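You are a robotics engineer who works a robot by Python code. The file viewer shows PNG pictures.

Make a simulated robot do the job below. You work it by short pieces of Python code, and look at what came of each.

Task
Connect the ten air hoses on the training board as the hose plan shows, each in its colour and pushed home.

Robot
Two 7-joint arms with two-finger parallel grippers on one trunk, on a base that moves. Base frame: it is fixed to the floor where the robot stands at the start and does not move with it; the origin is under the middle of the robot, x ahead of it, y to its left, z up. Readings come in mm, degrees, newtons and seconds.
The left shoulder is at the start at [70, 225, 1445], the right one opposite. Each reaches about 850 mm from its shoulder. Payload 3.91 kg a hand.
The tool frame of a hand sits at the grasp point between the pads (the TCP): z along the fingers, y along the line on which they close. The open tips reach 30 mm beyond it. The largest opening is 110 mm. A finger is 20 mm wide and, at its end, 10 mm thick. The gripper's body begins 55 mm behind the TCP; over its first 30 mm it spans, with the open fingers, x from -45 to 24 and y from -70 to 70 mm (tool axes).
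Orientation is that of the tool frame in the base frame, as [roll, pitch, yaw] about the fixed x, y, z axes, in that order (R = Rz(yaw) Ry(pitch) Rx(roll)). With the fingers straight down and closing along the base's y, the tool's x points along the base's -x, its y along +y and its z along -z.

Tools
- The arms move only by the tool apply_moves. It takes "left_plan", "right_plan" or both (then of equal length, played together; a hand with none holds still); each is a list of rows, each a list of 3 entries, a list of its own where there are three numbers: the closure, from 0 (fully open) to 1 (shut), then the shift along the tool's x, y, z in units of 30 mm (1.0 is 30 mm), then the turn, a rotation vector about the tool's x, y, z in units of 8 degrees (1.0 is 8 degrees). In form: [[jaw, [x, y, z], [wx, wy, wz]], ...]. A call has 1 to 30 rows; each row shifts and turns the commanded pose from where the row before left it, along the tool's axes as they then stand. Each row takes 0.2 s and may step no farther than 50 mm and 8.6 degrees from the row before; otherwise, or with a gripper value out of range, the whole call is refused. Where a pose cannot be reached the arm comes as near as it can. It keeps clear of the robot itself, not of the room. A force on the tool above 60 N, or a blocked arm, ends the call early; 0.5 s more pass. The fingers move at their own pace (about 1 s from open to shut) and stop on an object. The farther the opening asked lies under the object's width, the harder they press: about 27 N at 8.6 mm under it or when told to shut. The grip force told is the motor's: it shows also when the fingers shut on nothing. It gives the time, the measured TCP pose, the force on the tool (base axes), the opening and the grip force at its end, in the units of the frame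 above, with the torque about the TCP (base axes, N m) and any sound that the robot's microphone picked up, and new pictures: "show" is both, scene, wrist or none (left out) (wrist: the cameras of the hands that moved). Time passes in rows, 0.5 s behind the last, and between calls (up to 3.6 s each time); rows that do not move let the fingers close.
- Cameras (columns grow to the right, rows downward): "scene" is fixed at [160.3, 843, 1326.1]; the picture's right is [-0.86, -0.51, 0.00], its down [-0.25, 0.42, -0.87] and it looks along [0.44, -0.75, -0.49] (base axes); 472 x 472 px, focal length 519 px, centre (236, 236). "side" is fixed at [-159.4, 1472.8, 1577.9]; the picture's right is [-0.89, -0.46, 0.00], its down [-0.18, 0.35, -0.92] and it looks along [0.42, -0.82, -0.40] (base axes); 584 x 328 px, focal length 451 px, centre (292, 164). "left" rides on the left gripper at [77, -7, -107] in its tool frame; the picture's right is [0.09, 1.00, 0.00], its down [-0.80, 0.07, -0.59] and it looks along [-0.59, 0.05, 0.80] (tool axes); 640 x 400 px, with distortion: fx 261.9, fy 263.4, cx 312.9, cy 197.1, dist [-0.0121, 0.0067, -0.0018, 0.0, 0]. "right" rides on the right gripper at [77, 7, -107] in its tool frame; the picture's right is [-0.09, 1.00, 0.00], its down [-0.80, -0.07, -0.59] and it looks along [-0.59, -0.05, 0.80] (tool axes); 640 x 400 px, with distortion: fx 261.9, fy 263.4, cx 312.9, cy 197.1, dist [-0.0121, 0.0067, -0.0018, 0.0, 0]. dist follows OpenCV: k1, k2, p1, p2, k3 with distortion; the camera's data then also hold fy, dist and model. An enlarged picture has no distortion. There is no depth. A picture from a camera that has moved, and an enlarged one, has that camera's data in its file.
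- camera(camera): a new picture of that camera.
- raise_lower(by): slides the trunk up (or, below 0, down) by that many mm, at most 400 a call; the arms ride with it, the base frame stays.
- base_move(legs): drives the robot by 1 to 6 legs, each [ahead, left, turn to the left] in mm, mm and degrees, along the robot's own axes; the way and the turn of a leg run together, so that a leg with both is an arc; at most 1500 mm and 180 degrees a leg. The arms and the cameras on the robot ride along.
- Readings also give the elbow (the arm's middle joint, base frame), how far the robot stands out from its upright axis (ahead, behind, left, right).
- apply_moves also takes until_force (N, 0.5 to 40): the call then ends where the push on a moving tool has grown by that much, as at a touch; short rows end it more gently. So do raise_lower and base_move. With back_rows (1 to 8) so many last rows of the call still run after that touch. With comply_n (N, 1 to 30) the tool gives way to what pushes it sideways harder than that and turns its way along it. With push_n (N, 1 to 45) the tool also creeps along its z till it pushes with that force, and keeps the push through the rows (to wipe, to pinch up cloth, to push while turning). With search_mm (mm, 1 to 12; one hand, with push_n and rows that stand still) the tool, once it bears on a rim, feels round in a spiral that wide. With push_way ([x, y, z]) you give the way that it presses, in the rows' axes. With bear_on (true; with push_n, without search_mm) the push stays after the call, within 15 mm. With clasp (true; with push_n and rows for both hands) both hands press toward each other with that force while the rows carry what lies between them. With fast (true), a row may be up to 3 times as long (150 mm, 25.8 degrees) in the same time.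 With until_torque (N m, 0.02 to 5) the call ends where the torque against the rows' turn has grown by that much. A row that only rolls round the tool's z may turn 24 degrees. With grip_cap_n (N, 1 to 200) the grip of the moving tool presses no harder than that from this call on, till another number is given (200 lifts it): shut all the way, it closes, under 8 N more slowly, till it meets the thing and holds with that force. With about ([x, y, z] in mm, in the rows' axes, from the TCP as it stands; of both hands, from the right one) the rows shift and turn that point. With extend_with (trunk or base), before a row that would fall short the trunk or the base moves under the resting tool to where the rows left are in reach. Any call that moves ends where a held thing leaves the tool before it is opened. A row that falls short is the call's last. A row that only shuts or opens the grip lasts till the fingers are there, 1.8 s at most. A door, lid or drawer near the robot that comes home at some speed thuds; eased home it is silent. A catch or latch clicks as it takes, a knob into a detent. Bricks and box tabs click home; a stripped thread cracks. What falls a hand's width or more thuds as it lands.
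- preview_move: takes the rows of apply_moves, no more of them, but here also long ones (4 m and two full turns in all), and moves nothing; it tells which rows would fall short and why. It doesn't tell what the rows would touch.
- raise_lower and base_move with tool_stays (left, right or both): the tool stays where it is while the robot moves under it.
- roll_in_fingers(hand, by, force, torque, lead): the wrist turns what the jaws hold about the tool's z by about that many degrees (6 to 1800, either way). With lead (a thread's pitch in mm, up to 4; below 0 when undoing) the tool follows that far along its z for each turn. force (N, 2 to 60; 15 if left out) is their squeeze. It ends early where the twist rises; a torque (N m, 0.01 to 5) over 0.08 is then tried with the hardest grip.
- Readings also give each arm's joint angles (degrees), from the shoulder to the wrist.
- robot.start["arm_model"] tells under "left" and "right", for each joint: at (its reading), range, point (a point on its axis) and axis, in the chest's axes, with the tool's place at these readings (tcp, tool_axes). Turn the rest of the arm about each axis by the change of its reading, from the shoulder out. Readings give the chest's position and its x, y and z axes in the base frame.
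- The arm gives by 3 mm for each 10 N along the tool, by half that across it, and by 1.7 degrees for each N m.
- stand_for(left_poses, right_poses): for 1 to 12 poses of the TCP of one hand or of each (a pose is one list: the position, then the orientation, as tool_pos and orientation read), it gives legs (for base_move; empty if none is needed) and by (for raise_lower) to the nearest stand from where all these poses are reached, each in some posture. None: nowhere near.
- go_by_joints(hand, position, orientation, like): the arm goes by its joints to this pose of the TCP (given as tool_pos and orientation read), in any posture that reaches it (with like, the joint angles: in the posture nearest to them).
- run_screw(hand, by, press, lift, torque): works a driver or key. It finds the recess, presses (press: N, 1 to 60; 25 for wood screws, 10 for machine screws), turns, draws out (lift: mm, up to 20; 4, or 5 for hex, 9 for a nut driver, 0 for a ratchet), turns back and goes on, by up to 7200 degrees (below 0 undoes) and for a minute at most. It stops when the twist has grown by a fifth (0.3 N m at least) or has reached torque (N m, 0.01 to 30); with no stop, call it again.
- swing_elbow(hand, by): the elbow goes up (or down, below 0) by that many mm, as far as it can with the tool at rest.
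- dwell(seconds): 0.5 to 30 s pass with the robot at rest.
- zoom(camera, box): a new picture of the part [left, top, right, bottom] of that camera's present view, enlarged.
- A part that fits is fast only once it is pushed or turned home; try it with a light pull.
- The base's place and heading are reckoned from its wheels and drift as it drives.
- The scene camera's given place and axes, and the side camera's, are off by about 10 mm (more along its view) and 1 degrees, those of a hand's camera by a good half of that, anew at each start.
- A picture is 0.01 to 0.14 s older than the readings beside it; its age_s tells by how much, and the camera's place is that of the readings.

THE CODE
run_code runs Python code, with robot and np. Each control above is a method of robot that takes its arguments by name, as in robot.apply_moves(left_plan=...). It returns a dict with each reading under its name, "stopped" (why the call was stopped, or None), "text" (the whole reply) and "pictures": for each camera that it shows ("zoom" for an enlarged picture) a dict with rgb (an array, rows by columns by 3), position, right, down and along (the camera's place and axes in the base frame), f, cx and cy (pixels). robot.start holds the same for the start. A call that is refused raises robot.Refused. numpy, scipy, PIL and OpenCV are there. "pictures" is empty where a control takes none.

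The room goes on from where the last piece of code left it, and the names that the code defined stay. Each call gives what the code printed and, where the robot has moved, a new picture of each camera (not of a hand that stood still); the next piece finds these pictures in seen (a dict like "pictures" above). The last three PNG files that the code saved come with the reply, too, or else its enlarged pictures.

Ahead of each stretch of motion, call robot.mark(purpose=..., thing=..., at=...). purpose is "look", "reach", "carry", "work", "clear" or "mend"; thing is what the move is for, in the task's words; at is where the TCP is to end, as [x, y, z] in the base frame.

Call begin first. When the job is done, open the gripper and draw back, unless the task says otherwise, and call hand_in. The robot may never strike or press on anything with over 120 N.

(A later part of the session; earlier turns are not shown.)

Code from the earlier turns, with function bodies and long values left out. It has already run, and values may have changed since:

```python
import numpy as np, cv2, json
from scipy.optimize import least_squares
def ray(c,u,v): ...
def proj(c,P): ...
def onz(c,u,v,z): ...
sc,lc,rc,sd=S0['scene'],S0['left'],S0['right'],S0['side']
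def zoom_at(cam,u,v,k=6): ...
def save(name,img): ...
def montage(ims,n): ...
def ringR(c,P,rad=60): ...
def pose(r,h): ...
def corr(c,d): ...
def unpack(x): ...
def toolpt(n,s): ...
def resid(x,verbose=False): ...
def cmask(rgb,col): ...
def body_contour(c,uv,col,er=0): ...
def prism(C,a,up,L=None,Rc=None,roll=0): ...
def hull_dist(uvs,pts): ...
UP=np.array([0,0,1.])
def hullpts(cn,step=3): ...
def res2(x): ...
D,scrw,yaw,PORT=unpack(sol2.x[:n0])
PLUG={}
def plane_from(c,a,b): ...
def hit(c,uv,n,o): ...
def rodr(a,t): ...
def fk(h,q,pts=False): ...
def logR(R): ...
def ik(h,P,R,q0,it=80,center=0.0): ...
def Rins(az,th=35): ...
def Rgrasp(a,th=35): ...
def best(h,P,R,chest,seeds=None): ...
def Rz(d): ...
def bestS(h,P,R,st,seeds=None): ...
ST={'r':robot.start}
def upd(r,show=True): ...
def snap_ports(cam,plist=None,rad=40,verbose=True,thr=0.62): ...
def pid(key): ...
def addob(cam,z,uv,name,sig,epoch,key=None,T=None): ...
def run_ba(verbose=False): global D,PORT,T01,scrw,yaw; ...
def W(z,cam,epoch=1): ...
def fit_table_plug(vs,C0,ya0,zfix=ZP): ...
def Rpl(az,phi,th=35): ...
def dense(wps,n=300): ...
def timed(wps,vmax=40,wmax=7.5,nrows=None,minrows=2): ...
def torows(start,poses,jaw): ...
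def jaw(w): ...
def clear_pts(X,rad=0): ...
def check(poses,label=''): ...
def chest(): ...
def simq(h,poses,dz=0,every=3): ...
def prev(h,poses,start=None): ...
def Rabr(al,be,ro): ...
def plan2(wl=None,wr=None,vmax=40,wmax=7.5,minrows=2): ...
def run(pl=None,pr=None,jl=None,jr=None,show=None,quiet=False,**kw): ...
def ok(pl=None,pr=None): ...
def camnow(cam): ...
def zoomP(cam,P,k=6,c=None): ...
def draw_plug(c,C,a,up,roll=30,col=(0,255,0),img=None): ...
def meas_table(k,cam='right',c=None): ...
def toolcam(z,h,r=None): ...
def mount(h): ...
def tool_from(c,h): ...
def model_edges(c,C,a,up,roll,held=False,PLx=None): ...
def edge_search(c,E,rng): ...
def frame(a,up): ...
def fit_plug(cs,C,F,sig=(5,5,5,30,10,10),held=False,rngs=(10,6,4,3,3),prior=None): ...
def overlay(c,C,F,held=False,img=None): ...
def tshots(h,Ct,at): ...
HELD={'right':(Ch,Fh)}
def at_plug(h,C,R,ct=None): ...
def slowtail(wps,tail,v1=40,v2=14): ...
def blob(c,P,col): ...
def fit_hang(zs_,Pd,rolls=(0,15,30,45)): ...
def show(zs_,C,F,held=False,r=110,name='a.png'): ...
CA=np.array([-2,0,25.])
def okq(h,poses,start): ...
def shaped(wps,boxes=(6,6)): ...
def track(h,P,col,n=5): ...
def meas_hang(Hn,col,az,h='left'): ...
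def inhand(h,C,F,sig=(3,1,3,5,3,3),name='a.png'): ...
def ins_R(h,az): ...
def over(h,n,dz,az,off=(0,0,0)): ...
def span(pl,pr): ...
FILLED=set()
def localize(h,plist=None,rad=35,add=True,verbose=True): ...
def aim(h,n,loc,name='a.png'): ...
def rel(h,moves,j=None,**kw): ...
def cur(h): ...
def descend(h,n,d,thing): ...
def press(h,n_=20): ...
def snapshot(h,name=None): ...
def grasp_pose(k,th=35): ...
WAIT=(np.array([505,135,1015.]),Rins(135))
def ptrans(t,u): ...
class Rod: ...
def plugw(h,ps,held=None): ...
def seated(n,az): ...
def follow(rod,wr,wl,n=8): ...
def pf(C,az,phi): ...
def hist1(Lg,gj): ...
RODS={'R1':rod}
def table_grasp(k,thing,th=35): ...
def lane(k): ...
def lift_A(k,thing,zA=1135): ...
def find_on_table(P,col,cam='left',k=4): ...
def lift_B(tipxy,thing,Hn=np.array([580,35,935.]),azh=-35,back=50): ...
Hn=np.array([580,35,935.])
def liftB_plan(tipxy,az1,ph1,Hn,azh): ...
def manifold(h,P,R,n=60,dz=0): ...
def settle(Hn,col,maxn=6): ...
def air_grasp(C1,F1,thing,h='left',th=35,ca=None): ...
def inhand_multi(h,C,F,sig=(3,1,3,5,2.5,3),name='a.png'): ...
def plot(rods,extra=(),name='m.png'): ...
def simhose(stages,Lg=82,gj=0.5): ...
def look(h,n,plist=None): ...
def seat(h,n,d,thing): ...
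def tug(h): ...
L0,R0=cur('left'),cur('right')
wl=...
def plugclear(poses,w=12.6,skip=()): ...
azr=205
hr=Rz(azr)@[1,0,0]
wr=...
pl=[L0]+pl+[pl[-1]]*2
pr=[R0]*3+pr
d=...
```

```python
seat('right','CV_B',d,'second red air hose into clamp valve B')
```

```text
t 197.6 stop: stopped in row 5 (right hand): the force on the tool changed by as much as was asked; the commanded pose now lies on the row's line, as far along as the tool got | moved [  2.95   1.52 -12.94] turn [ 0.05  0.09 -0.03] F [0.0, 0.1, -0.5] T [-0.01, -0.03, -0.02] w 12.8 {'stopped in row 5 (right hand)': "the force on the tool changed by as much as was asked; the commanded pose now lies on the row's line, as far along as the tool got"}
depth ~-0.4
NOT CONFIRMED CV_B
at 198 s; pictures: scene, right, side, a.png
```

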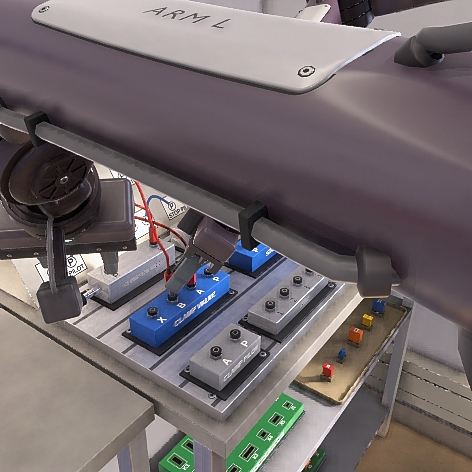

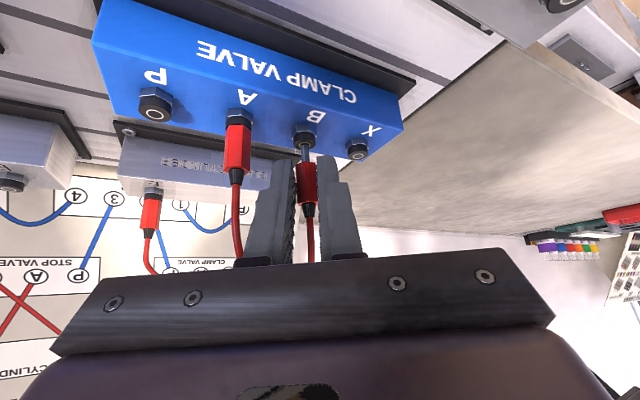

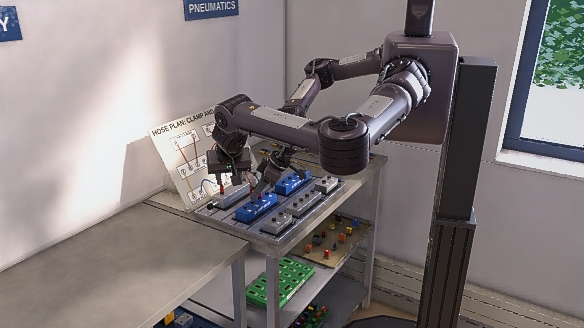

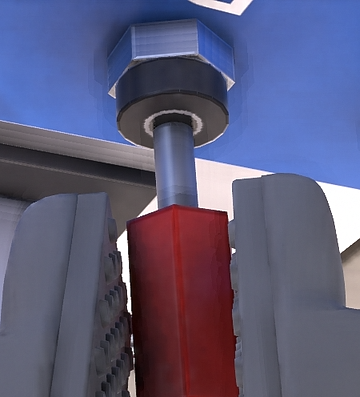

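```python
old=HELD['right']
inhand('right',*HELD['right'],sig=(1,1,1,3,1.5,2),name=None)
loc=localize('right',['SC_E','CV_P','CV_X'],add=False); d,ax=aim('right','CV_B',loc)
p,R,o=loc; z=zoom_at('right',305,150,k=6); c=toolcam(z,'right'); im=cv2.resize(z['rgb'][60:330,200:440],None,fx=3,fy=3,interpolation=cv2.INTER_CUBIC)
def circ(Ct,a,r):
    F=frame(a,np.array([a[2],0,-a[0]])); t=np.linspace(0,2*np.pi,40); return Ct+r*(np.outer(np.cos(t),F[:,1])+np.outer(np.sin(t),F[:,2]))
Ch,Fh=HELD['right']
for X,col in((circ(R.T@(PORT['CV_B']-p),R.T@UP,3.42),(255,0,255)),(circ(Ch+26*Fh[:,0],Fh[:,0],1.7),(0,255,0)),(circ(Ch+25.1*Fh[:,0],Fh[:,0],2.42),(0,255,255))):
    cv2.polylines(im,[(((proj(c,X)-[200,60])+0.5)*3-0.5).round().astype(np.int32)],False,col,1,cv2.LINE_AA)
save('a.png',im)
```

```text
right in hand [-6.67  0.12 26.85] angle 34.0 side -0.2 tip [ 7.88  0.02 48.39] {'n': 80, 'inl': 0.82, 'med': 0.32, 'sd': array([0.3 , 0.09, 0.64, 0.77, 0.56, 0.16])}
right CV_P [19.  27.1] 0.73 | right CV_X [ 4.9 18.7] 0.62 | 
loc right ['CV_P', 'CV_X'] corr [-1.59 -1.33 -1.18  0.    0.03 -0.02] res [0.1 0. ] sd [0.29 0.21 0.2 ]
tip->port (base) [-0.82 -0.22 -0.05] plug axis [ 0.01 -0.02 -1.  ]
at 198 s; pictures: a.png
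```

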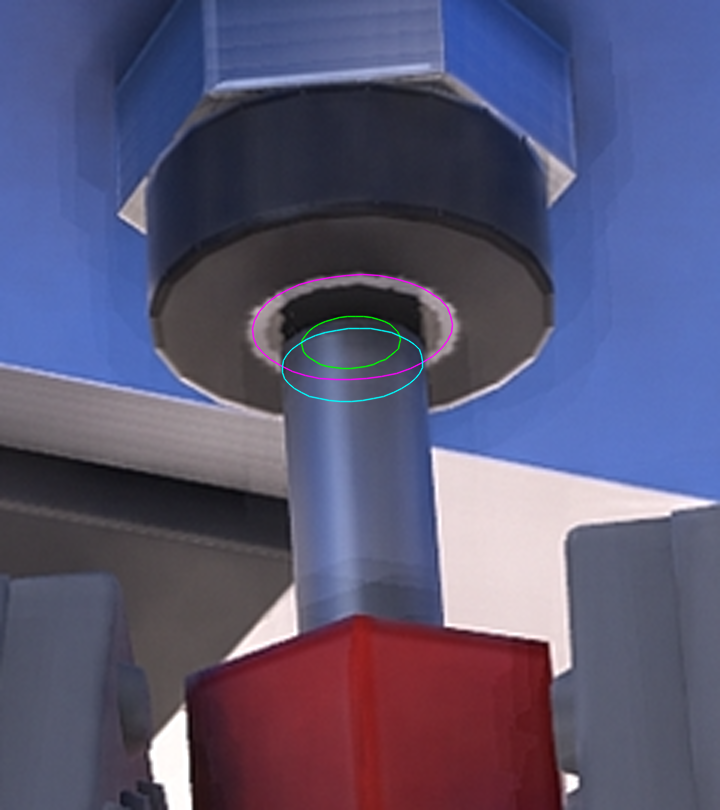

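```python
def finish(h,n):
    ims=[snapshot(h)]; done=False
    r=press(h); ims.append(snapshot(h))
    if r.get('heard'):
        z0=cur(h)[0][2]; r=tug(h); ims.append(snapshot(h)); done=r[h+'_force'][2]<-1.2 and cur(h)[0][2]-z0<3
    save('a.png',montage(ims,len(ims))); print('SEATED' if done else 'NOT CONFIRMED',n)
    if done: FILLED.add(n)
    return done
def reseat(h,n,d):
    z0=cur(h)[0][2]; rel(h,[[d[0],d[1],0.3],[0,0,-2],[0,0,-4],[0,0,-4],[0,0,-4]],until_force=6); dep=z0-cur(h)[0][2]+d[2]; print('depth %.1f'%dep)
    if dep>6: return finish(h,n)
    snapshot(h,'a.png')
reseat('right','CV_B',np.array([-0.9,-0.3,0]))
```

```text
t 199.3 stop: stopped in row 5 (right hand): the force on the tool changed by as much as was asked; the commanded pose now lies on the row's line, as far along as the tool got | moved [-0.79 -1.22 -8.54] turn [-0.06  0.07  0.08] F [-0.1, 0.8, -2.9] T [0.04, 0.04, 0.0] w 12.8 {'stopped in row 5 (right hand)': "the force on the tool changed by as much as was asked; the commanded pose now lies on the row's line, as far along as the tool got"}
depth 8.5
t 200.5 stop: None | moved [-1.89 -0.4  -5.37] turn [ 0.46 -1.05 -0.25] F [-2.5, -4.3, 18.5] T [0.06, -0.26, -0.03] w 12.8 {'left_mean force': [-0.01, -0.13, -0.03], 'right_mean force': [-2.27, -1.98, 10.34], 'heard': 'snap'}
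t 201.6 stop: None | moved [1.63 1.54 0.63] turn [-0.6   1.43  0.14] F [-1.2, 1.7, -10.6] T [-0.02, 0.22, 0.02] w 12.8 {'left_mean force': [0.15, -0.3, -0.47], 'right_mean force': [-2.38, 0.47, -10.14]}
SEATED CV_B
at 202 s; pictures: scene, right, side, a.png
```

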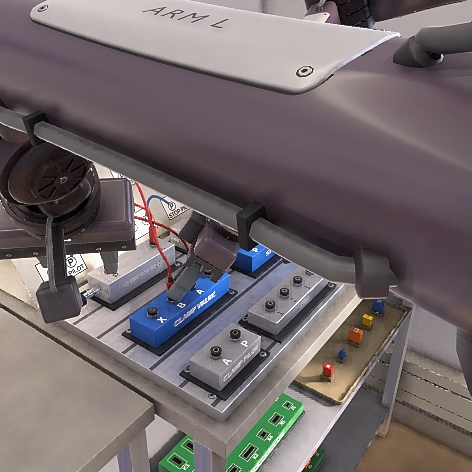

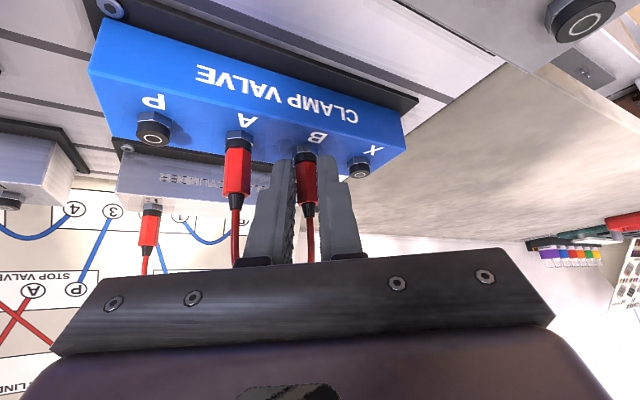

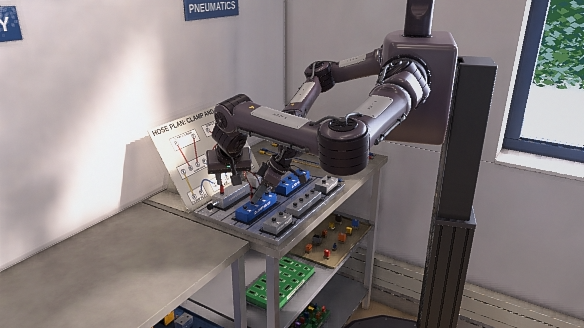

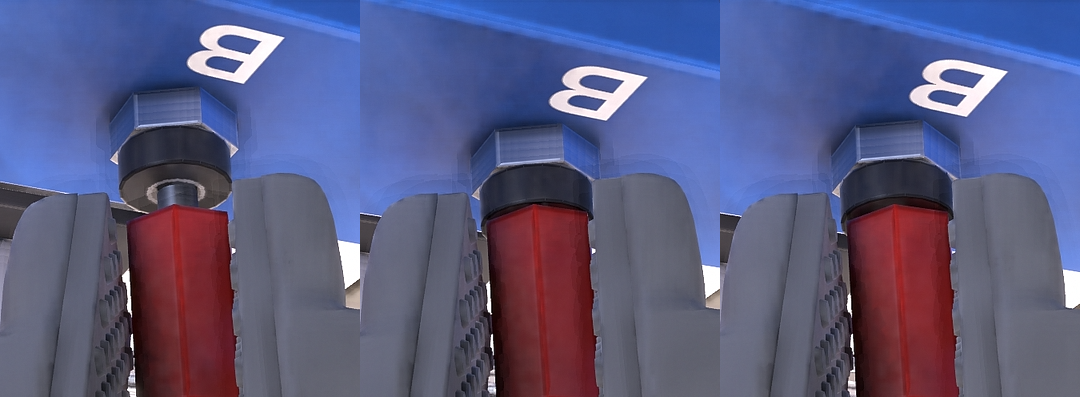

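```python
L0,R0=cur('left'),cur('right')
Pg,Rg=grasp_pose((8,'f'))
wr=[R0,(R0[0]-R0[1][:,2]*45,R0[1]),(np.array([480,290,1030.]),Rins(222)),(np.array([600,-40,1040.]),Rpl(295,50)),(Pg+[-22,0,50],Rg)]
wl=[L0,(np.array([455,400,1090.]),Rins(135)),(np.array([470,230,1060.]),Rins(138)),(WAIT[0],Rins(140))]
pr=[R0]+timed(wr); pl=timed(wl,vmax=36); pl=[L0]*(len(pr)-len(pl))+pl; check(pl,'L'); check(pr,'R'); print(plugclear(pr,22,skip=['CV_B']))
print([int(np.linalg.norm(a[0]-b[0])) for a,b in zip(pl,pr)])
if len(pr)<=30 and ok(pl,pr):
    robot.mark(purpose='reach',thing='third red air hose',at=list(Pg))
    run(pl,pr,jr=[jaw(22)]*5+[jaw(26)]*(len(pr)-5),show='both')
    c=camnow('right'); res={k:meas_table((k,'f'),c=c) for k in(8,)}; save('b.png',res[8][2])
    save('a.png',robot.zoom(camera='scene',box=[20,130,240,350])['pictures']['zoom']['rgb'])
```

```text
L 29 rows; clearance {'table': (146, 28), 'board': (130, 28), 'blocks': (96, 28), 'plan': (239, 28), 'wallR': (493, 28), 'wallB': (374, 28)}
R 29 rows; clearance {'table': (53, 28), 'board': (47, 0), 'blocks': (14, 0), 'plan': (181, 17), 'wallR': (81, 28), 'wallB': (107, 28)}
(np.float64(4.1), 'CV_A', 0)
[228, 222, 216, 227, 252, 278, 304, 331, 358, 387, 416, 445, 475, 505, 525, 533, 535, 535, 534, 531, 527, 523, 519, 514, 510, 505, 501, 498, 497]
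t 209.6 stopped: None
  left [506.7, 134.2, 1012.3] [-179.9, 34.9, 140.0] F [-0.6, 0.6, 0.0] w 39.6 gf 0.1 q [56.8, 11.6, -76.0, 99.6, -60.9, -45.0, 99.3] elb [315.8, 519.3, 1176.5]
  right [744.8, -291.5, 917.6] [-179.9, -55.3, -5.5] F [0.5, -0.4, 0.3] w 25.8 gf 0.0 q [70.5, 69.8, -122.9, 65.1, 11.8, -9.1, -67.5] elb [331.0, -258.4, 1285.6]
  chest [60.7, 191.0, 1334.5] base [57.5, 193.4, 11.9] {"left joints allow a turn about the tool's z of": [280.0, -150.0], "right joints allow a turn about the tool's z of": [360.0, -110.0]}
(8, 'f') was [ 784.67 -291.59  845.3 ] -5.4 now [ 782.3  -295.51  845.3 ] -5.9 rms 0.88
at 210 s; pictures: scene, right, left, side, b.png, a.png
```

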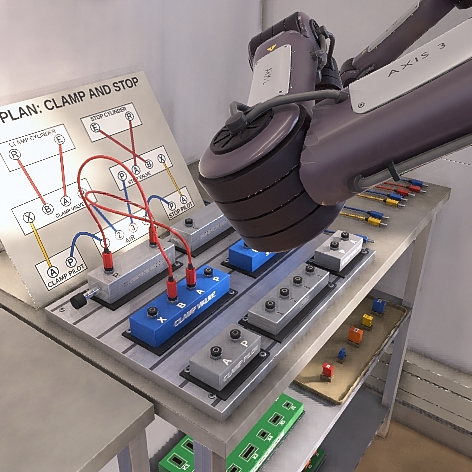

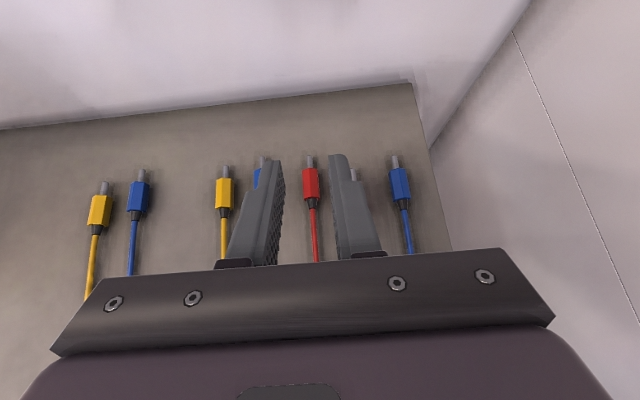

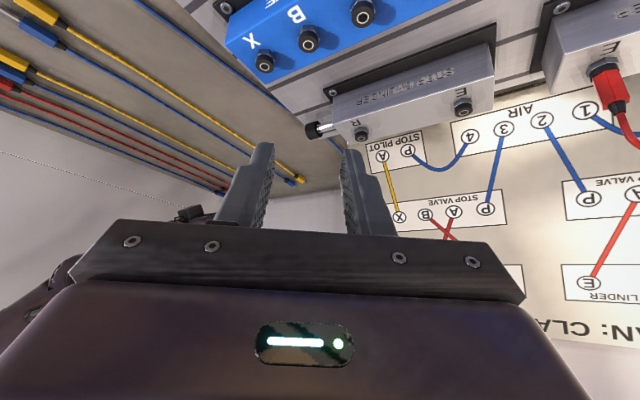

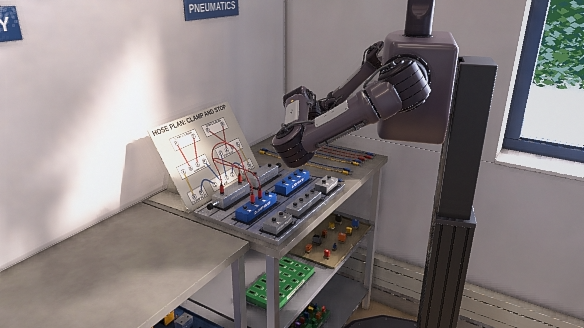

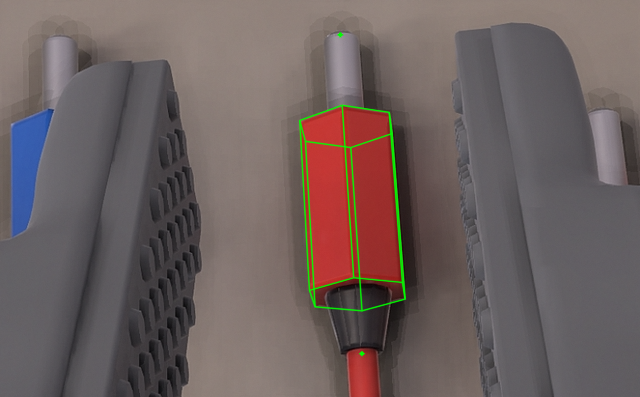

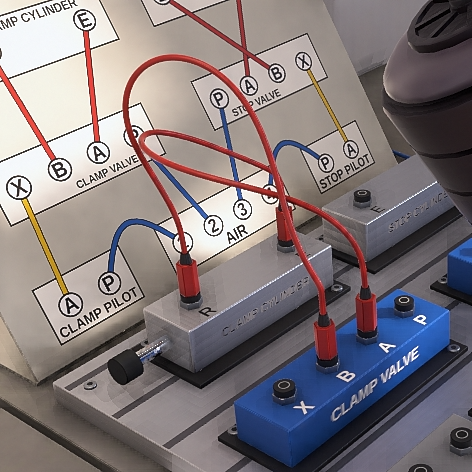

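```python
PLUG[8,'f']=res[8][:2]
table_grasp((8,'f'),'third red air hose, first plug')
def liftA_plan(k,xA,zA,xoff,az1):
    ln=lane(k); st=cur('right'); C=st[0]+st[1]@HELD['right'][0]; az0=np.degrees(PLUG[k,'f'][1])
    E=ln(xoff,1205)+Rz(az1)@[65,0,0]; M=ln(xA,zA)
    wr=[st,at_plug('right',ln(C[0]-2,880),st[1]),at_plug('right',ln((C[0]+xA)/2+4,1030),Rpl(az0,3)),at_plug('right',M+[0,-3,0],Rpl(az0-4,8)),at_plug('right',(M+E)/2+[5,0,6],Rpl((az0-4+az1)/2,13)),at_plug('right',E,Rpl(az1,15))]
    return timed(wr,vmax=32),ln(xoff,866)
def liftB2_plan(A,az1,Hn,azh,ph1=15):
    offs=lambda az,ph:Rz(az)@[65+(ph-15)*0.1,0,0]+[0,0,359-(ph-15)*0.6]
    dist=np.linalg.norm((Hn-A)[:2]); v=np.convolve(np.ones(6),np.ones(6 if dist<240 else 12)); u=np.cumsum(v)/v.sum()
    pr=[at_plug('right',A+offs(az1,ph1)+[0,0,z],Rpl(az1,ph1)) for z in(-12,-2,9,21)]
    zz=np.interp(np.arange(len(u))+1,[0,1,3,5,7],np.array([0,0.2,0.6,0.9,1])*(Hn[2]-887)+887)
    for k,z in zip(u,zz):
        az=az1+(azh-az1)*k; pr.append(at_plug('right',np.r_[(A+(Hn-A)*k)[:2],z]+offs(az,15),Rpl(az,15)))
    return pr
def pick_lift(k,Hn,azh=-35,xs=(570,585,600,615),az1s=(-25,)):
    R0=cur('right')
    for xoff in xs:
        for az1 in az1s:
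            xA=790; zA=1135+(xoff-540)*0.42
            pa,A=liftA_plan(k,xA,zA,xoff,az1); pb=liftB2_plan(A,az1,Hn,azh)
            seq=pa[1::2]+[pa[-1]]+pb[:4]+pb[5::2]+[pb[-1]]; o,t=okq('right',seq,R0); print(xoff,az1,len(pa),len(pb),t[:130])
            if o: return pa,pb,A,az1
LP=pick_lift(8,Hn)
```

```text
7 rows; clearance {'table': (3, 6), 'board': (242, 5), 'blocks': (298, 5), 'plan': (263, 6), 'wallR': (79, 0), 'wallB': (87, 6)}
t 212.0 stopped: None
  left [506.8, 134.1, 1012.2] [-179.9, 34.9, 140.0] F [0.0, 0.3, -0.1] w 39.6 gf 0.0 q [56.8, 11.6, -76.0, 99.6, -60.9, -45.1, 99.3] elb [315.8, 519.3, 1176.5]
  right [764.6, -292.5, 868.5] [-179.4, -54.9, -6.4] F [0.2, -0.9, -0.2] w 12.6 gf 26.3 q [60.0, 58.0, -120.7, 47.1, 15.2, -5.1, -59.9] elb [363.5, -222.9, 1241.4]
  chest [61.0, 191.1, 1334.5] base [57.5, 193.4, 11.9] {"right joints allow a turn about the tool's z of": [360.0, -130.0]}
right in hand [-6.88  0.24 25.45] angle 34.1 side -0.1 tip [ 7.69  0.19 46.98] {'n': 67, 'inl': 0.81, 'med': 0.37, 'sd': array([0.3 , 0.05, 0.69, 0.8 , 0.67, 0.15])}
world [ 782.28 -294.73  848.41]
570 -25 17 21 every row is in reach
at 212 s; pictures: scene, right, side, a.png
```

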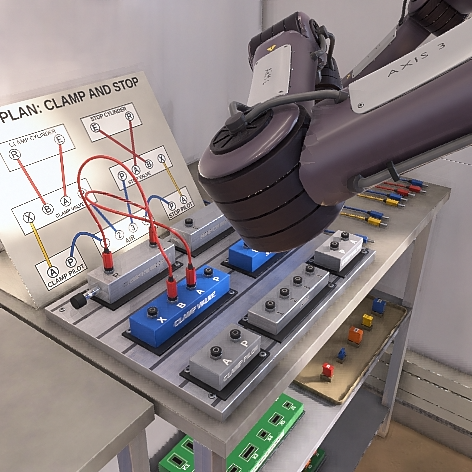

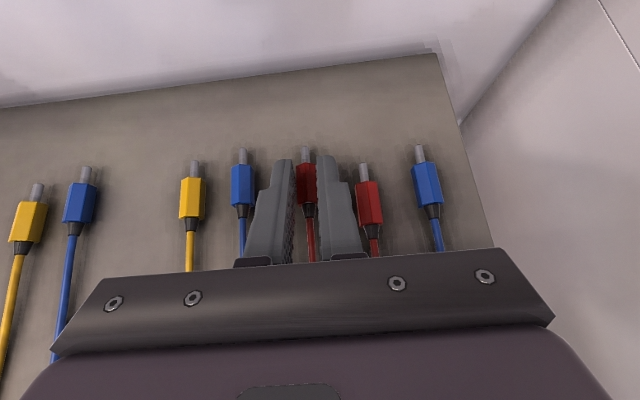

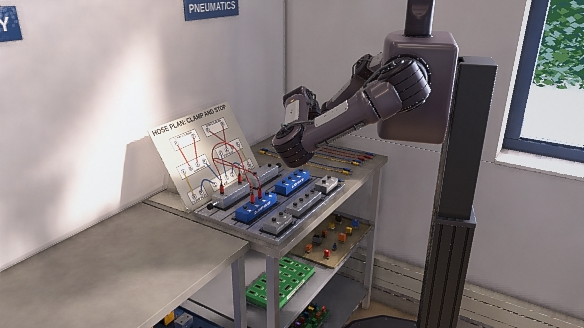

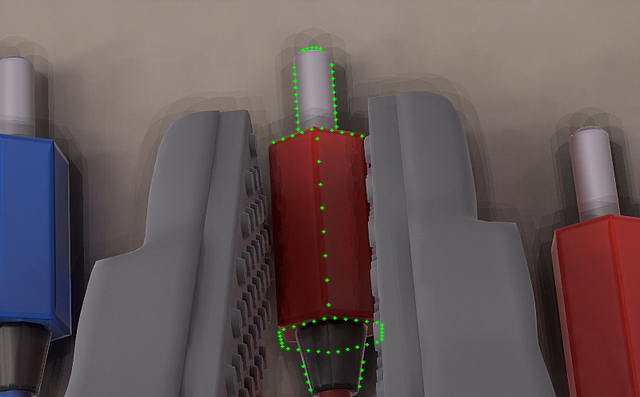

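```python
def do_lift(LP,thing,col,Hn,azh=-35):
    pa,pb,A,az1=LP; check(pa,'A'); check(pb,'B')
    if not ok(pr=pa): return
    robot.mark(purpose='carry',thing=thing,at=list(pb[-1][0])); run(pr=pa)
    if ST['r']['stopped'] or not ok(pr=pb): return
    run(pr=pb,show='both')
    z=settle(Hn,col); zl,C1,F1=meas_hang(Hn,col,180+azh); show([zl],C1,F1,r=130,name='b.png'); return C1,F1
HG=do_lift(LP,'third red air hose','red',Hn)
```

```text
A 17 rows; clearance {'table': (16, 0), 'board': (244, 0), 'blocks': (300, 0), 'plan': (263, 0), 'wallR': (73, 16), 'wallB': (76, 9)}
B 21 rows; clearance {'table': (369, 0), 'board': (434, 20), 'blocks': (399, 20), 'plan': (290, 20), 'wallR': (73, 0), 'wallB': (230, 3)}
t 215.8 stopped: None
  left [506.9, 134.1, 1011.9] [-179.9, 34.9, 140.0] F [0.0, 0.2, 1.1] w 39.6 gf 0.1 q [57.7, 11.7, -77.1, 99.4, -60.3, -44.3, 99.7] elb [317.1, 519.8, 1178.8]
  right [617.8, -295.6, 1228.8] [-179.8, -40.1, -24.8] F [-0.6, -0.1, 0.4] w 12.6 gf 26.9 q [121.4, 98.8, -96.5, 104.0, -82.8, -24.3, -55.1] elb [211.3, -312.1, 1320.1]
  chest [60.8, 190.1, 1335.1] base [57.5, 193.4, 11.9] {"right joints allow a turn about the tool's z of": [220.0, -110.0]}
PREVIEW: right hand would fall short: row 21 (row 21: joint 2, 5 at its end (1 is at the shoulder); short by 5.0 mm and 0.0 degrees; another posture of the arm reaches the last pose; with extend_with the robot looks for a place from which the rows are in reach)
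at 217 s; pictures: scene, right, side
```

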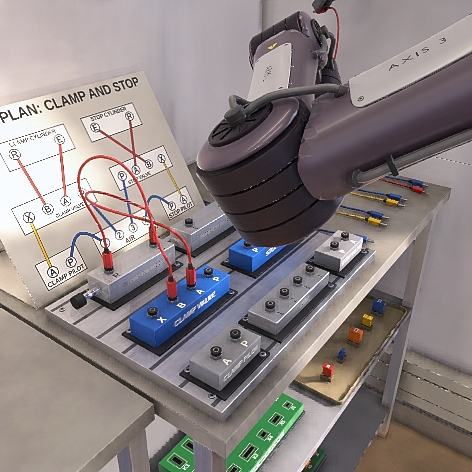

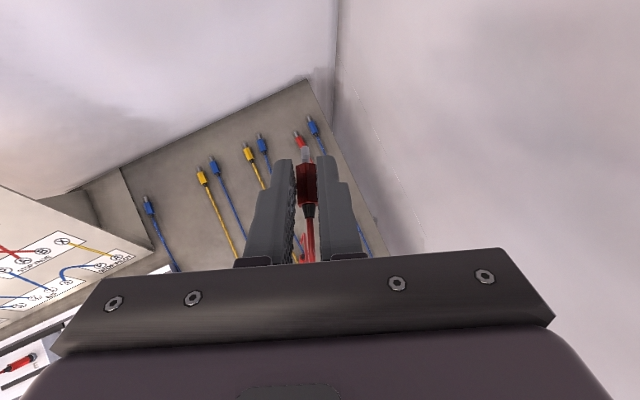

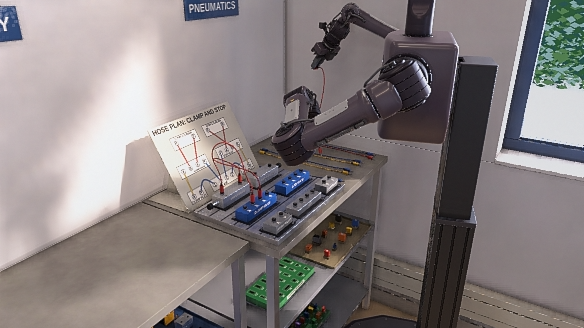

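```python
Pn=find_on_table(LP[2]+[15,0,-15],'red',k=5)
R0=cur('right'); A=LP[2]
def liftB3(A,az1,Hn,azh,bulge=0,dzs=(-12,-2,9,21)):
    offs=lambda az:Rz(az)@[65,0,0]+[0,0,359]
    dist=np.linalg.norm((Hn-A)[:2]); v=np.convolve(np.ones(6),np.ones(6 if dist<240 else 12)); u=np.cumsum(v)/v.sum()
    v2=np.convolve(np.ones(6),np.ones(3)); u2=np.r_[np.cumsum(v2)/v2.sum(),np.ones(30)]
    pr=[at_plug('right',A+offs(az1)+[0,0,z],Rpl(az1,15)) for z in dzs]
    zz=np.interp(np.arange(len(u))+1,[0,2,5,8,11],np.array([0,0.2,0.55,0.88,1])*(Hn[2]-866-dzs[-1])+866+dzs[-1])
    for i,(k,z) in enumerate(zip(u,zz)):
        az=az1+(azh-az1)*k; P=A+(Hn-A)*k; P[0]=A[0]+(Hn[0]-A[0])*u2[i]+bulge*(u2[i]-u2[max(i-(len(u)-8),-1)]*(i>=len(u)-8)); P[2]=z
        pr.append(at_plug('right',P+offs(az),Rpl(az,15)))
    return pr
def chain(pb,port,az):
    tail=timed([pb[-1],at_plug('right',[600,40,1180],Rpl(290,55)),over('right',port,100,az),over('right',port,-20,az)],vmax=70,wmax=18)
    return (pb+tail)[:30] if len(pb)+len(tail)<=30 else pb[:12]+pb[13::2]+[pb[-1]]+tail[::1]
for Hx in(580,600,620):
  for bulge in(0,40):
    H2=np.array([Hx,35,935.]); pb=liftB3(A,-25,H2,-35,bulge); o,t=okq('right',pb,R0); ch=chain(pb,'SV_B',255)
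    print(Hx,bulge,t[:110],'||',okq('right',ch[:30],R0)[1][:140],len(ch))
```

```text
plug at [ 559.14 -265.11  848.  ]
580 0 right hand would fall short: row 21 (row 21: joint 2, 5 at its end (1 is at the shoulder); short by 5.0 mm and || right hand would fall short: row 17, 18, 19, 20 (row 17: joint 2, 5 at its end (1 is at the shoulder); short by 5.0 mm and 0.0 degrees; anot 27
580 40 right hand would fall short: row 21 (row 21: joint 2, 5 at its end (1 is at the shoulder); short by 5.0 mm and || right hand would fall short: row 17, 18, 19, 20 (row 17: joint 2, 5 at its end (1 is at the shoulder); short by 5.0 mm and 0.0 degrees; anot 27
600 0 right hand would fall short: row 21 (row 21: joint 2, 5 at its end (1 is at the shoulder); short by 6.0 mm and || right hand would fall short: row 17, 18, 19, 20 (row 17: joint 2, 5 at its end (1 is at the shoulder); short by 6.0 mm and 1.0 degrees; anot 27
600 40 right hand would fall short: row 21 (row 21: joint 2, 5 at its end (1 is at the shoulder); short by 6.0 mm and || right hand would fall short: row 17, 18, 19, 20 (row 17: joint 2, 5 at its end (1 is at the shoulder); short by 6.0 mm and 1.0 degrees; anot 27
620 0 right hand would fall short: row 20 (row 20: joint 2, 5 at its end (1 is at the shoulder); short by 5.0 mm and || right hand would fall short: row 16, 17, 18, 19, 20 (row 16: joint 2, 5 at its end (1 is at the shoulder); short by 6.0 mm and 0.0 degrees;  27
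620 40 right hand would fall short: row 20 (row 20: joint 2, 5 at its end (1 is at the shoulder); short by 7.0 mm and || right hand would fall short: row 16, 17, 18, 19, 20 (row 16: joint 2, 5 at its end (1 is at the shoulder); short by 8.0 mm and 0.0 degrees;  27
at 223 s; pictures: scene, side, a.png
```

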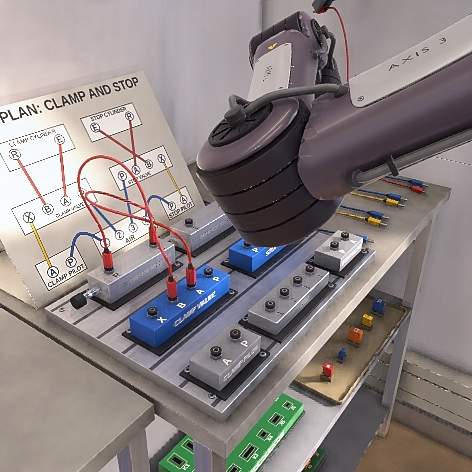

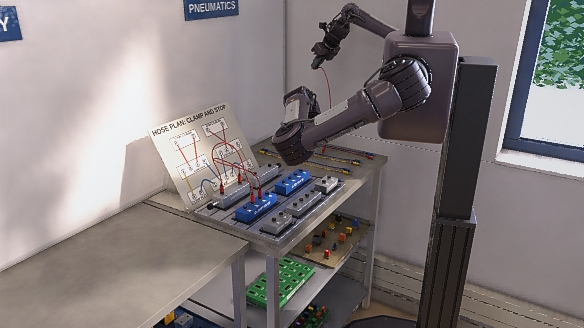

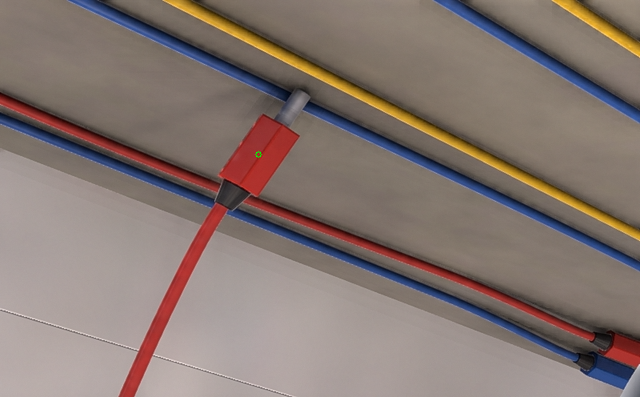

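```python
zl=zoomP('left',LP[2]+[15,0,-15],k=5)
sobs=[(W(sc,'scene'),[(262,119.5),(471,158)]),(W(sd,'side'),[(287,121.3),(465,157.5)]),(W(rc,'right',0),[(1,46),(126,243)]),(zl,[(0,310),(292,396)])]
def f(x):
    r=[]
    for c,pts in sobs:
        P1=np.array([200,x[0],x[2]]); P2=np.array([800,x[1],x[2]]); n=np.cross(P1-c['position'],P2-c['position']); n/=np.linalg.norm(n)
        r+=[ray(c,*uv)[1]@n*500 for uv in pts]
    return r
s=least_squares(f,[-390,-450,880]); print(s.x,s.fun)
for H2,azh in(([580,35,925.],-35),([580,25,935.],-35),([580,35,935.],-28),([580,30,925.],-30),([580,35,935.],-42),([560,35,935.],-35)):
    pb=liftB3(A+[-3,25,0],-25,np.array(H2),azh); ch=chain(pb,'SV_B',255); print(H2,azh,okq('right',pb,R0)[1][:110],'||',okq('right',ch[:30],R0)[1][:140])
```

```text
[-409.67 -457.11  880.92] [-0.62  5.24  0.48 -0.6  -0.74  0.65 -0.93 -1.16]
[580, 35, 925.0] -35 every row is in reach || right hand would fall short: row 19 (row 19: joint 2, 5 at its end (1 is at the shoulder); short by 24.0 mm and 14.0 degrees; another postur
[580, 25, 935.0] -35 every row is in reach || right hand would fall short: row 19 (row 19: joint 2, 5 at its end (1 is at the shoulder); short by 7.0 mm and 4.0 degrees; another posture 
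[580, 35, 935.0] -28 every row is in reach || every row is in reach
[580, 30, 925.0] -30 every row is in reach || every row is in reach
[580, 35, 935.0] -42 right hand would fall short: row 18, 19, 20 (row 18: joint 2, 5 at its end (1 is at the shoulder); short by 6. || right hand would fall short: row 15, 16, 17, 18, 19, 20, 27 (row 15: joint 2, 5 at its end (1 is at the shoulder); short by 7.0 mm and 1.0 d
[560, 35, 935.0] -35 every row is in reach || every row is in reach
at 223 s; pictures: scene, side, 738_zoom.png
```

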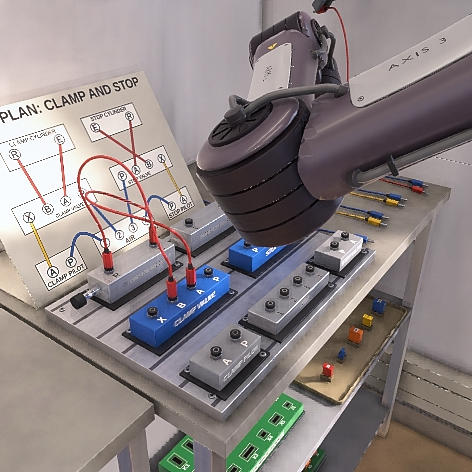

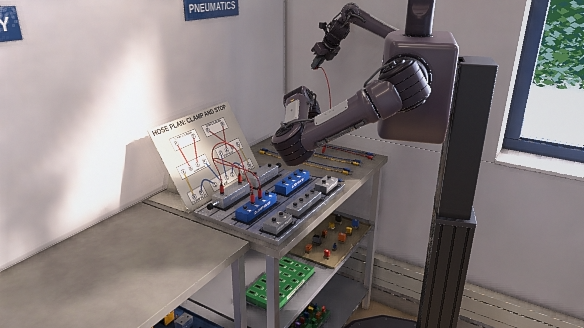

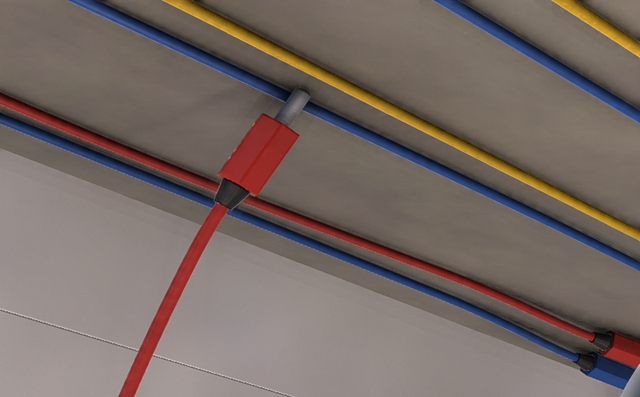

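```python
H2=np.array([572,35,932.]); azh=-29
pb=liftB3(A+[-3,20,0],-25,H2,azh,dzs=(-16,-10,-2,9,21))
for i,k in enumerate((0.8,0.45,0.12)): pb[i]=(pb[i][0]-k*np.array([-3,20,0]),pb[i][1])
check(pb); print(okq('right',chain(pb,'SV_B',255)[:30],R0)[1])
if ok(pr=pb):
    robot.mark(purpose='carry',thing='third red air hose',at=list(pb[-1][0])); run(pr=pb,show='both')
    z=settle(H2,'red'); zl,C1,F1=meas_hang(H2,'red',180+azh); show([zl],C1,F1,r=130,name='b.png')
```

```text
22 rows; clearance {'table': (365, 0), 'board': (431, 21), 'blocks': (395, 21), 'plan': (292, 20), 'wallR': (77, 0), 'wallB': (231, 0)}
every row is in reach
t 227.4 stopped: None
  left [506.7, 134.0, 1011.9] [-179.9, 34.9, 140.0] F [0.4, -0.6, -0.3] w 39.6 gf 0.1 q [57.3, 11.3, -76.6, 99.3, -60.7, -44.8, 99.7] elb [316.8, 516.8, 1180.4]
  right [621.0, 10.2, 1313.5] [179.7, -40.0, -29.2] F [-0.1, -0.2, -0.1] w 12.6 gf 27.1 q [-22.3, 146.5, 41.9, 113.3, -79.0, 7.9, 11.0] elb [308.5, -143.5, 1568.5]
  chest [60.6, 192.6, 1335.3] base [57.5, 193.4, 11.9] {"right joints allow a turn about the tool's z of": [160.0, -180.0]}
track (mm) [[-0.5, 0.6], [0.2, -0.2], [0.1, -0.2], [0.1, -0.2]]
track (mm) [[0.0, -0.0], [-0.0, -0.0], [-0.0, -0.0], [-0.0, 0.0]]
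hang [588.07  22.86 913.44] [ 0.  0. -1.] edge az 134.6 {'n': 57, 'inl': 0.79, 'med': 0.41, 'sd': array([1.26, 0.08, 2.36, 1.35, 0.88, 0.28])}
at 242 s; pictures: scene, right, side, b.png
```

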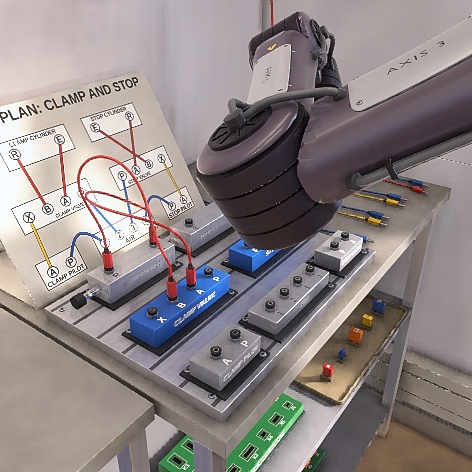

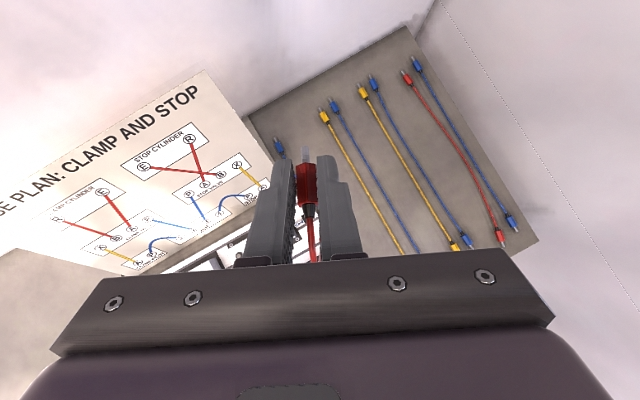

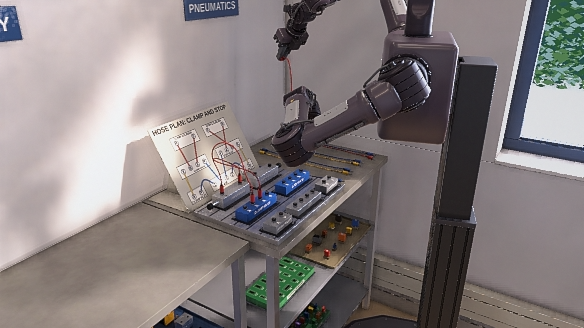

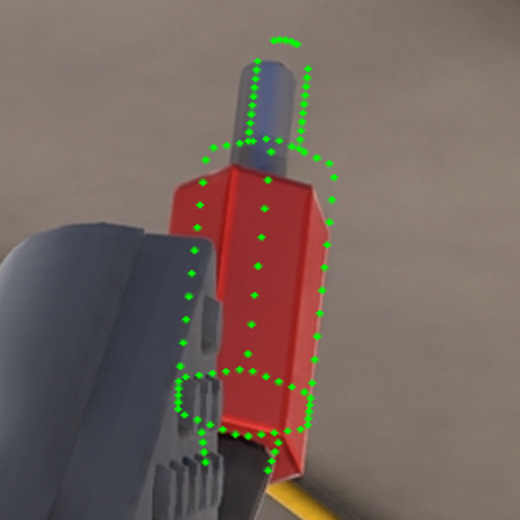

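```python
def pre_air(Hn,az,thing,col,back=45):
    R=Rins(az); pl=timed([cur('left'),(Hn+Rz(az)@[back,0,4]-R@CA,R)],vmax=30); check(pl)
    if not ok(pl=pl+[(Hn-R@CA,R)]): return
    robot.mark(purpose='reach',thing=thing,at=list(Hn-R@CA)); run(pl=pl,jl=jaw(40))
    settle(Hn,col); zl,C1,F1=meas_hang(Hn,col,az); show([zl],C1,F1,r=150,name='b.png'); return C1,F1
C1,F1=pre_air(H2,151,'third red air hose, second plug','red')
if np.linalg.norm(C1-H2)<10: air_grasp(C1,F1,'third red air hose, second plug')
```

```text
5 rows; clearance {'table': (86, 4), 'board': (70, 4), 'blocks': (37, 4), 'plan': (193, 4), 'wallR': (419, 4), 'wallB': (362, 4)}
t 243.1 stopped: None
  left [519.0, 65.2, 954.7] [179.4, 35.1, 150.3] F [-0.3, 0.0, 0.5] w 39.6 gf 0.1 q [53.6, -2.9, -84.3, 81.9, -46.4, -53.9, 98.7] elb [322.3, 443.0, 1156.5]
  right [620.9, 10.2, 1313.7] [179.7, -40.0, -29.1] F [0.2, -0.1, 0.5] w 12.6 gf 27.2 q [-22.3, 146.7, 41.9, 113.3, -78.9, 8.0, 11.1] elb [308.9, -139.5, 1566.7]
  chest [60.6, 191.6, 1335.3] base [57.5, 193.4, 11.9] {"left joints allow a turn about the tool's z of": [150.0, -130.0]}
track (mm) [[0.0, 0.0], [-0.0, -0.0], [0.0, -0.0], [-0.0, 0.0]]
hang [570.83  38.89 930.53] [-0.    0.01 -1.  ] edge az 150.3 {'n': 91, 'inl': 0.98, 'med': 0.17, 'sd': array([0.38, 0.05, 1.18, 0.59, 0.74, 0.13])}
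 5 rows; clearance {'table': (81, 4), 'board': (65, 4), 'blocks': (38, 0), 'plan': (156, 3), 'wallR': (405, 4), 'wallB': (322, 4)}
t 245.2 stopped: None
  left [556.9, 46.0, 950.0] [-179.9, 34.8, 150.8] F [0.5, -1.1, -1.4] w 12.7 gf 26.9 q [56.2, -8.6, -84.5, 70.0, -43.2, -47.7, 94.9] elb [331.1, 413.3, 1172.5]
  right [620.9, 10.0, 1313.7] [179.7, -40.0, -29.1] F [0.5, 0.1, 0.5] w 12.6 gf 27.7 q [-22.3, 146.7, 41.9, 113.4, -78.9, 8.0, 11.1] elb [310.8, -140.2, 1569.2]
  chest [60.8, 191.3, 1335.5] base [57.5, 193.4, 11.9] {"left joints allow a turn about the tool's z of": [120.0, -80.0]}
expected in tool [-2.38  0.89 25.21] [0.58 0.01 0.82]
left in hand [-2.51 -0.05 26.95] angle 33.8 side 0.2 tip [11.93  0.03 48.57] {'n': 71, 'inl': 0.89, 'med': 0.23, 'sd': array([0.47, 0.05, 0.85, 0.79, 0.63, 0.14])}
at 245 s; pictures: scene, left, side, b.png, a.png
```

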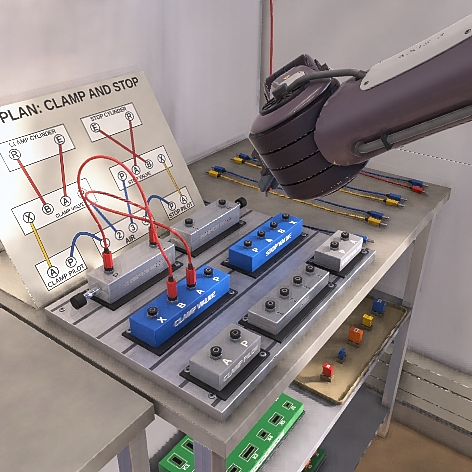

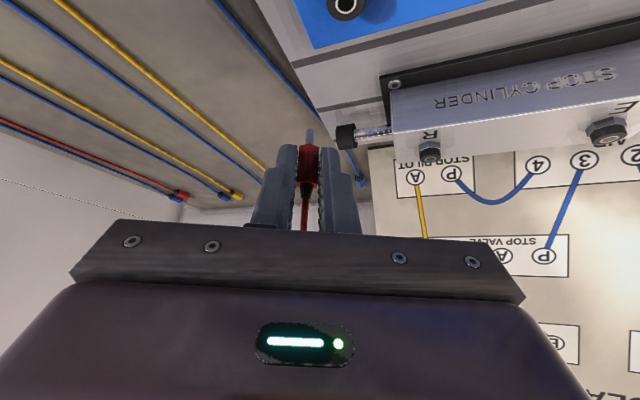

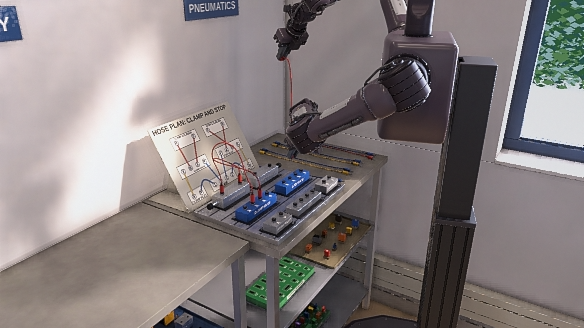

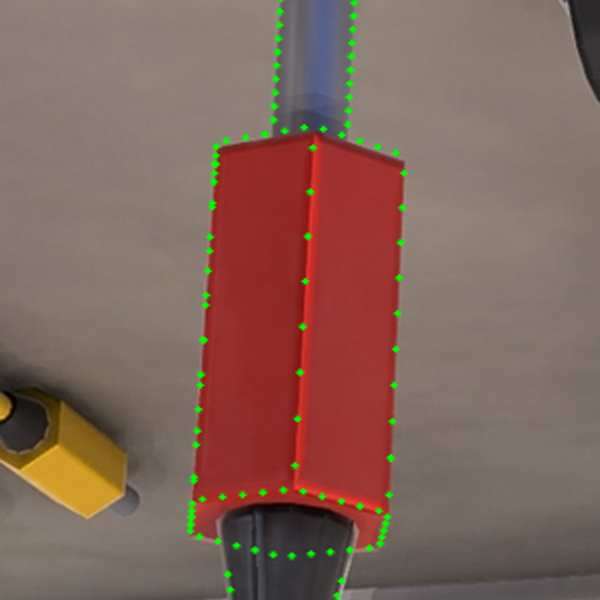

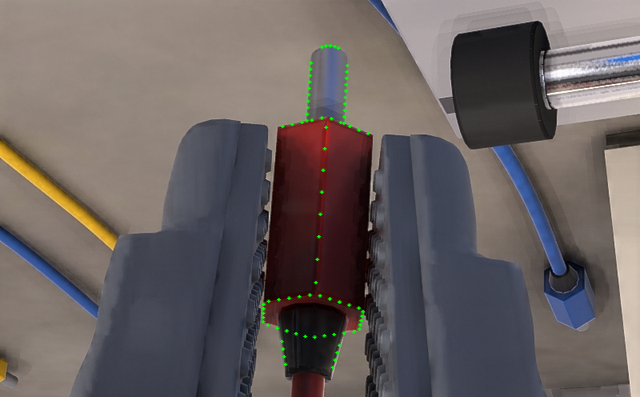

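```python
L0,R0=cur('left'),cur('right')
azl=155; azr=225
wl=[L0,over('left','SC_E',50,153,off=(-40,-85,0)),over('left','SC_E',14,azl)]
wr=[R0,at_plug('right',[605,0,1230],Rpl(305,40)),over('right','SV_B',215,255,off=(55,-85,0))]
pl,pr=plan2(wl,wr,vmax=30); check(pl,'L'); check(pr,'R'); span(pl,pr); print(plugclear(pl+[over('left','SC_E',-14,azl)]))
wr2=[wr[-1],over('right','SV_B',70,azr+8,off=(-10,-25,0)),over('right','SV_B',-14,azr)]
out={'R1':RODS['R1'],'R3':simhose([(wr,wl,8),(wr2,[over('left','SC_E',-14,azl)],7)],Lg=84)}; plot(out)
print(okq('right',pr+timed(wr2,vmax=60,wmax=15),R0)[1])
if ok(pl,pr):
    robot.mark(purpose='carry',thing='third red air hose to stop cylinder E',at=list(pl[-1][0]))
    run(pl,pr,show='both'); d=look('left','SC_E')
```

```text
L 16 rows; clearance {'table': (85, 0), 'board': (69, 0), 'blocks': (42, 15), 'plan': (122, 15), 'wallR': (408, 0), 'wallB': (273, 15)}
R 16 rows; clearance {'table': (289, 15), 'board': (273, 15), 'blocks': (241, 15), 'plan': (261, 13), 'wallR': (273, 15), 'wallB': (241, 4)}
span [340, 323, 303, 284, 268, 254, 244, 239, 237, 238, 241, 245, 251, 257, 261, 264]
(np.float64(49.6), 'CC_E', 16)
twist -126.0 mid [ 520.  230. 1040.]
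right hand would fall short: row 19, 20, 21, 22, 23 (row 19: the arm would meet the other arm; short by 43.0 mm and 5.0 degrees; the last pose is in reach with the trunk moved by 100.0 mm; with extend_with the robot looks for a place from which the rows are in reach)
t 248.9 stopped: None
  left [623.5, 206.2, 968.8] [-179.6, 33.8, 155.1] F [0.3, -0.7, 0.0] w 12.7 gf 27.5 q [57.9, 11.7, -74.4, 78.3, -49.6, -40.2, 90.5] elb [319.3, 522.2, 1183.4]
  right [561.2, 16.8, 1158.6] [-179.9, 34.2, -104.8] F [-0.1, 0.7, 0.4] w 12.6 gf 26.9 q [-34.6, 99.4, 39.2, 117.3, -58.1, 23.8, 68.8] elb [278.2, -290.5, 1377.9]
  chest [60.8, 191.2, 1335.5] base [57.5, 193.4, 11.9] {"left joints allow a turn about the tool's z of": [320.0, -150.0], "right joints allow a turn about the tool's z of": [100.0, -250.0]}
left in hand [-2.47 -0.06 26.88] angle 33.7 side 0.1 tip [11.95 -0.02 48.52] {'n': 72, 'inl': 0.76, 'med': 0.24, 'sd': array([0.32, 0.05, 0.58, 0.85, 0.48, 0.17])}
loc left ['SC_R', 'SC_E'] corr [-1.44  1.12 -1.47 -0.02  0.04  0.01] res [0.1 0.3] sd [0.55 0.29 0.44]
tip->port (base) [ -0.08  -0.39 -13.69] plug axis [ 0.   -0.01 -1.  ]
at 249 s; pictures: scene, right, left, side, m.png, b.png
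```

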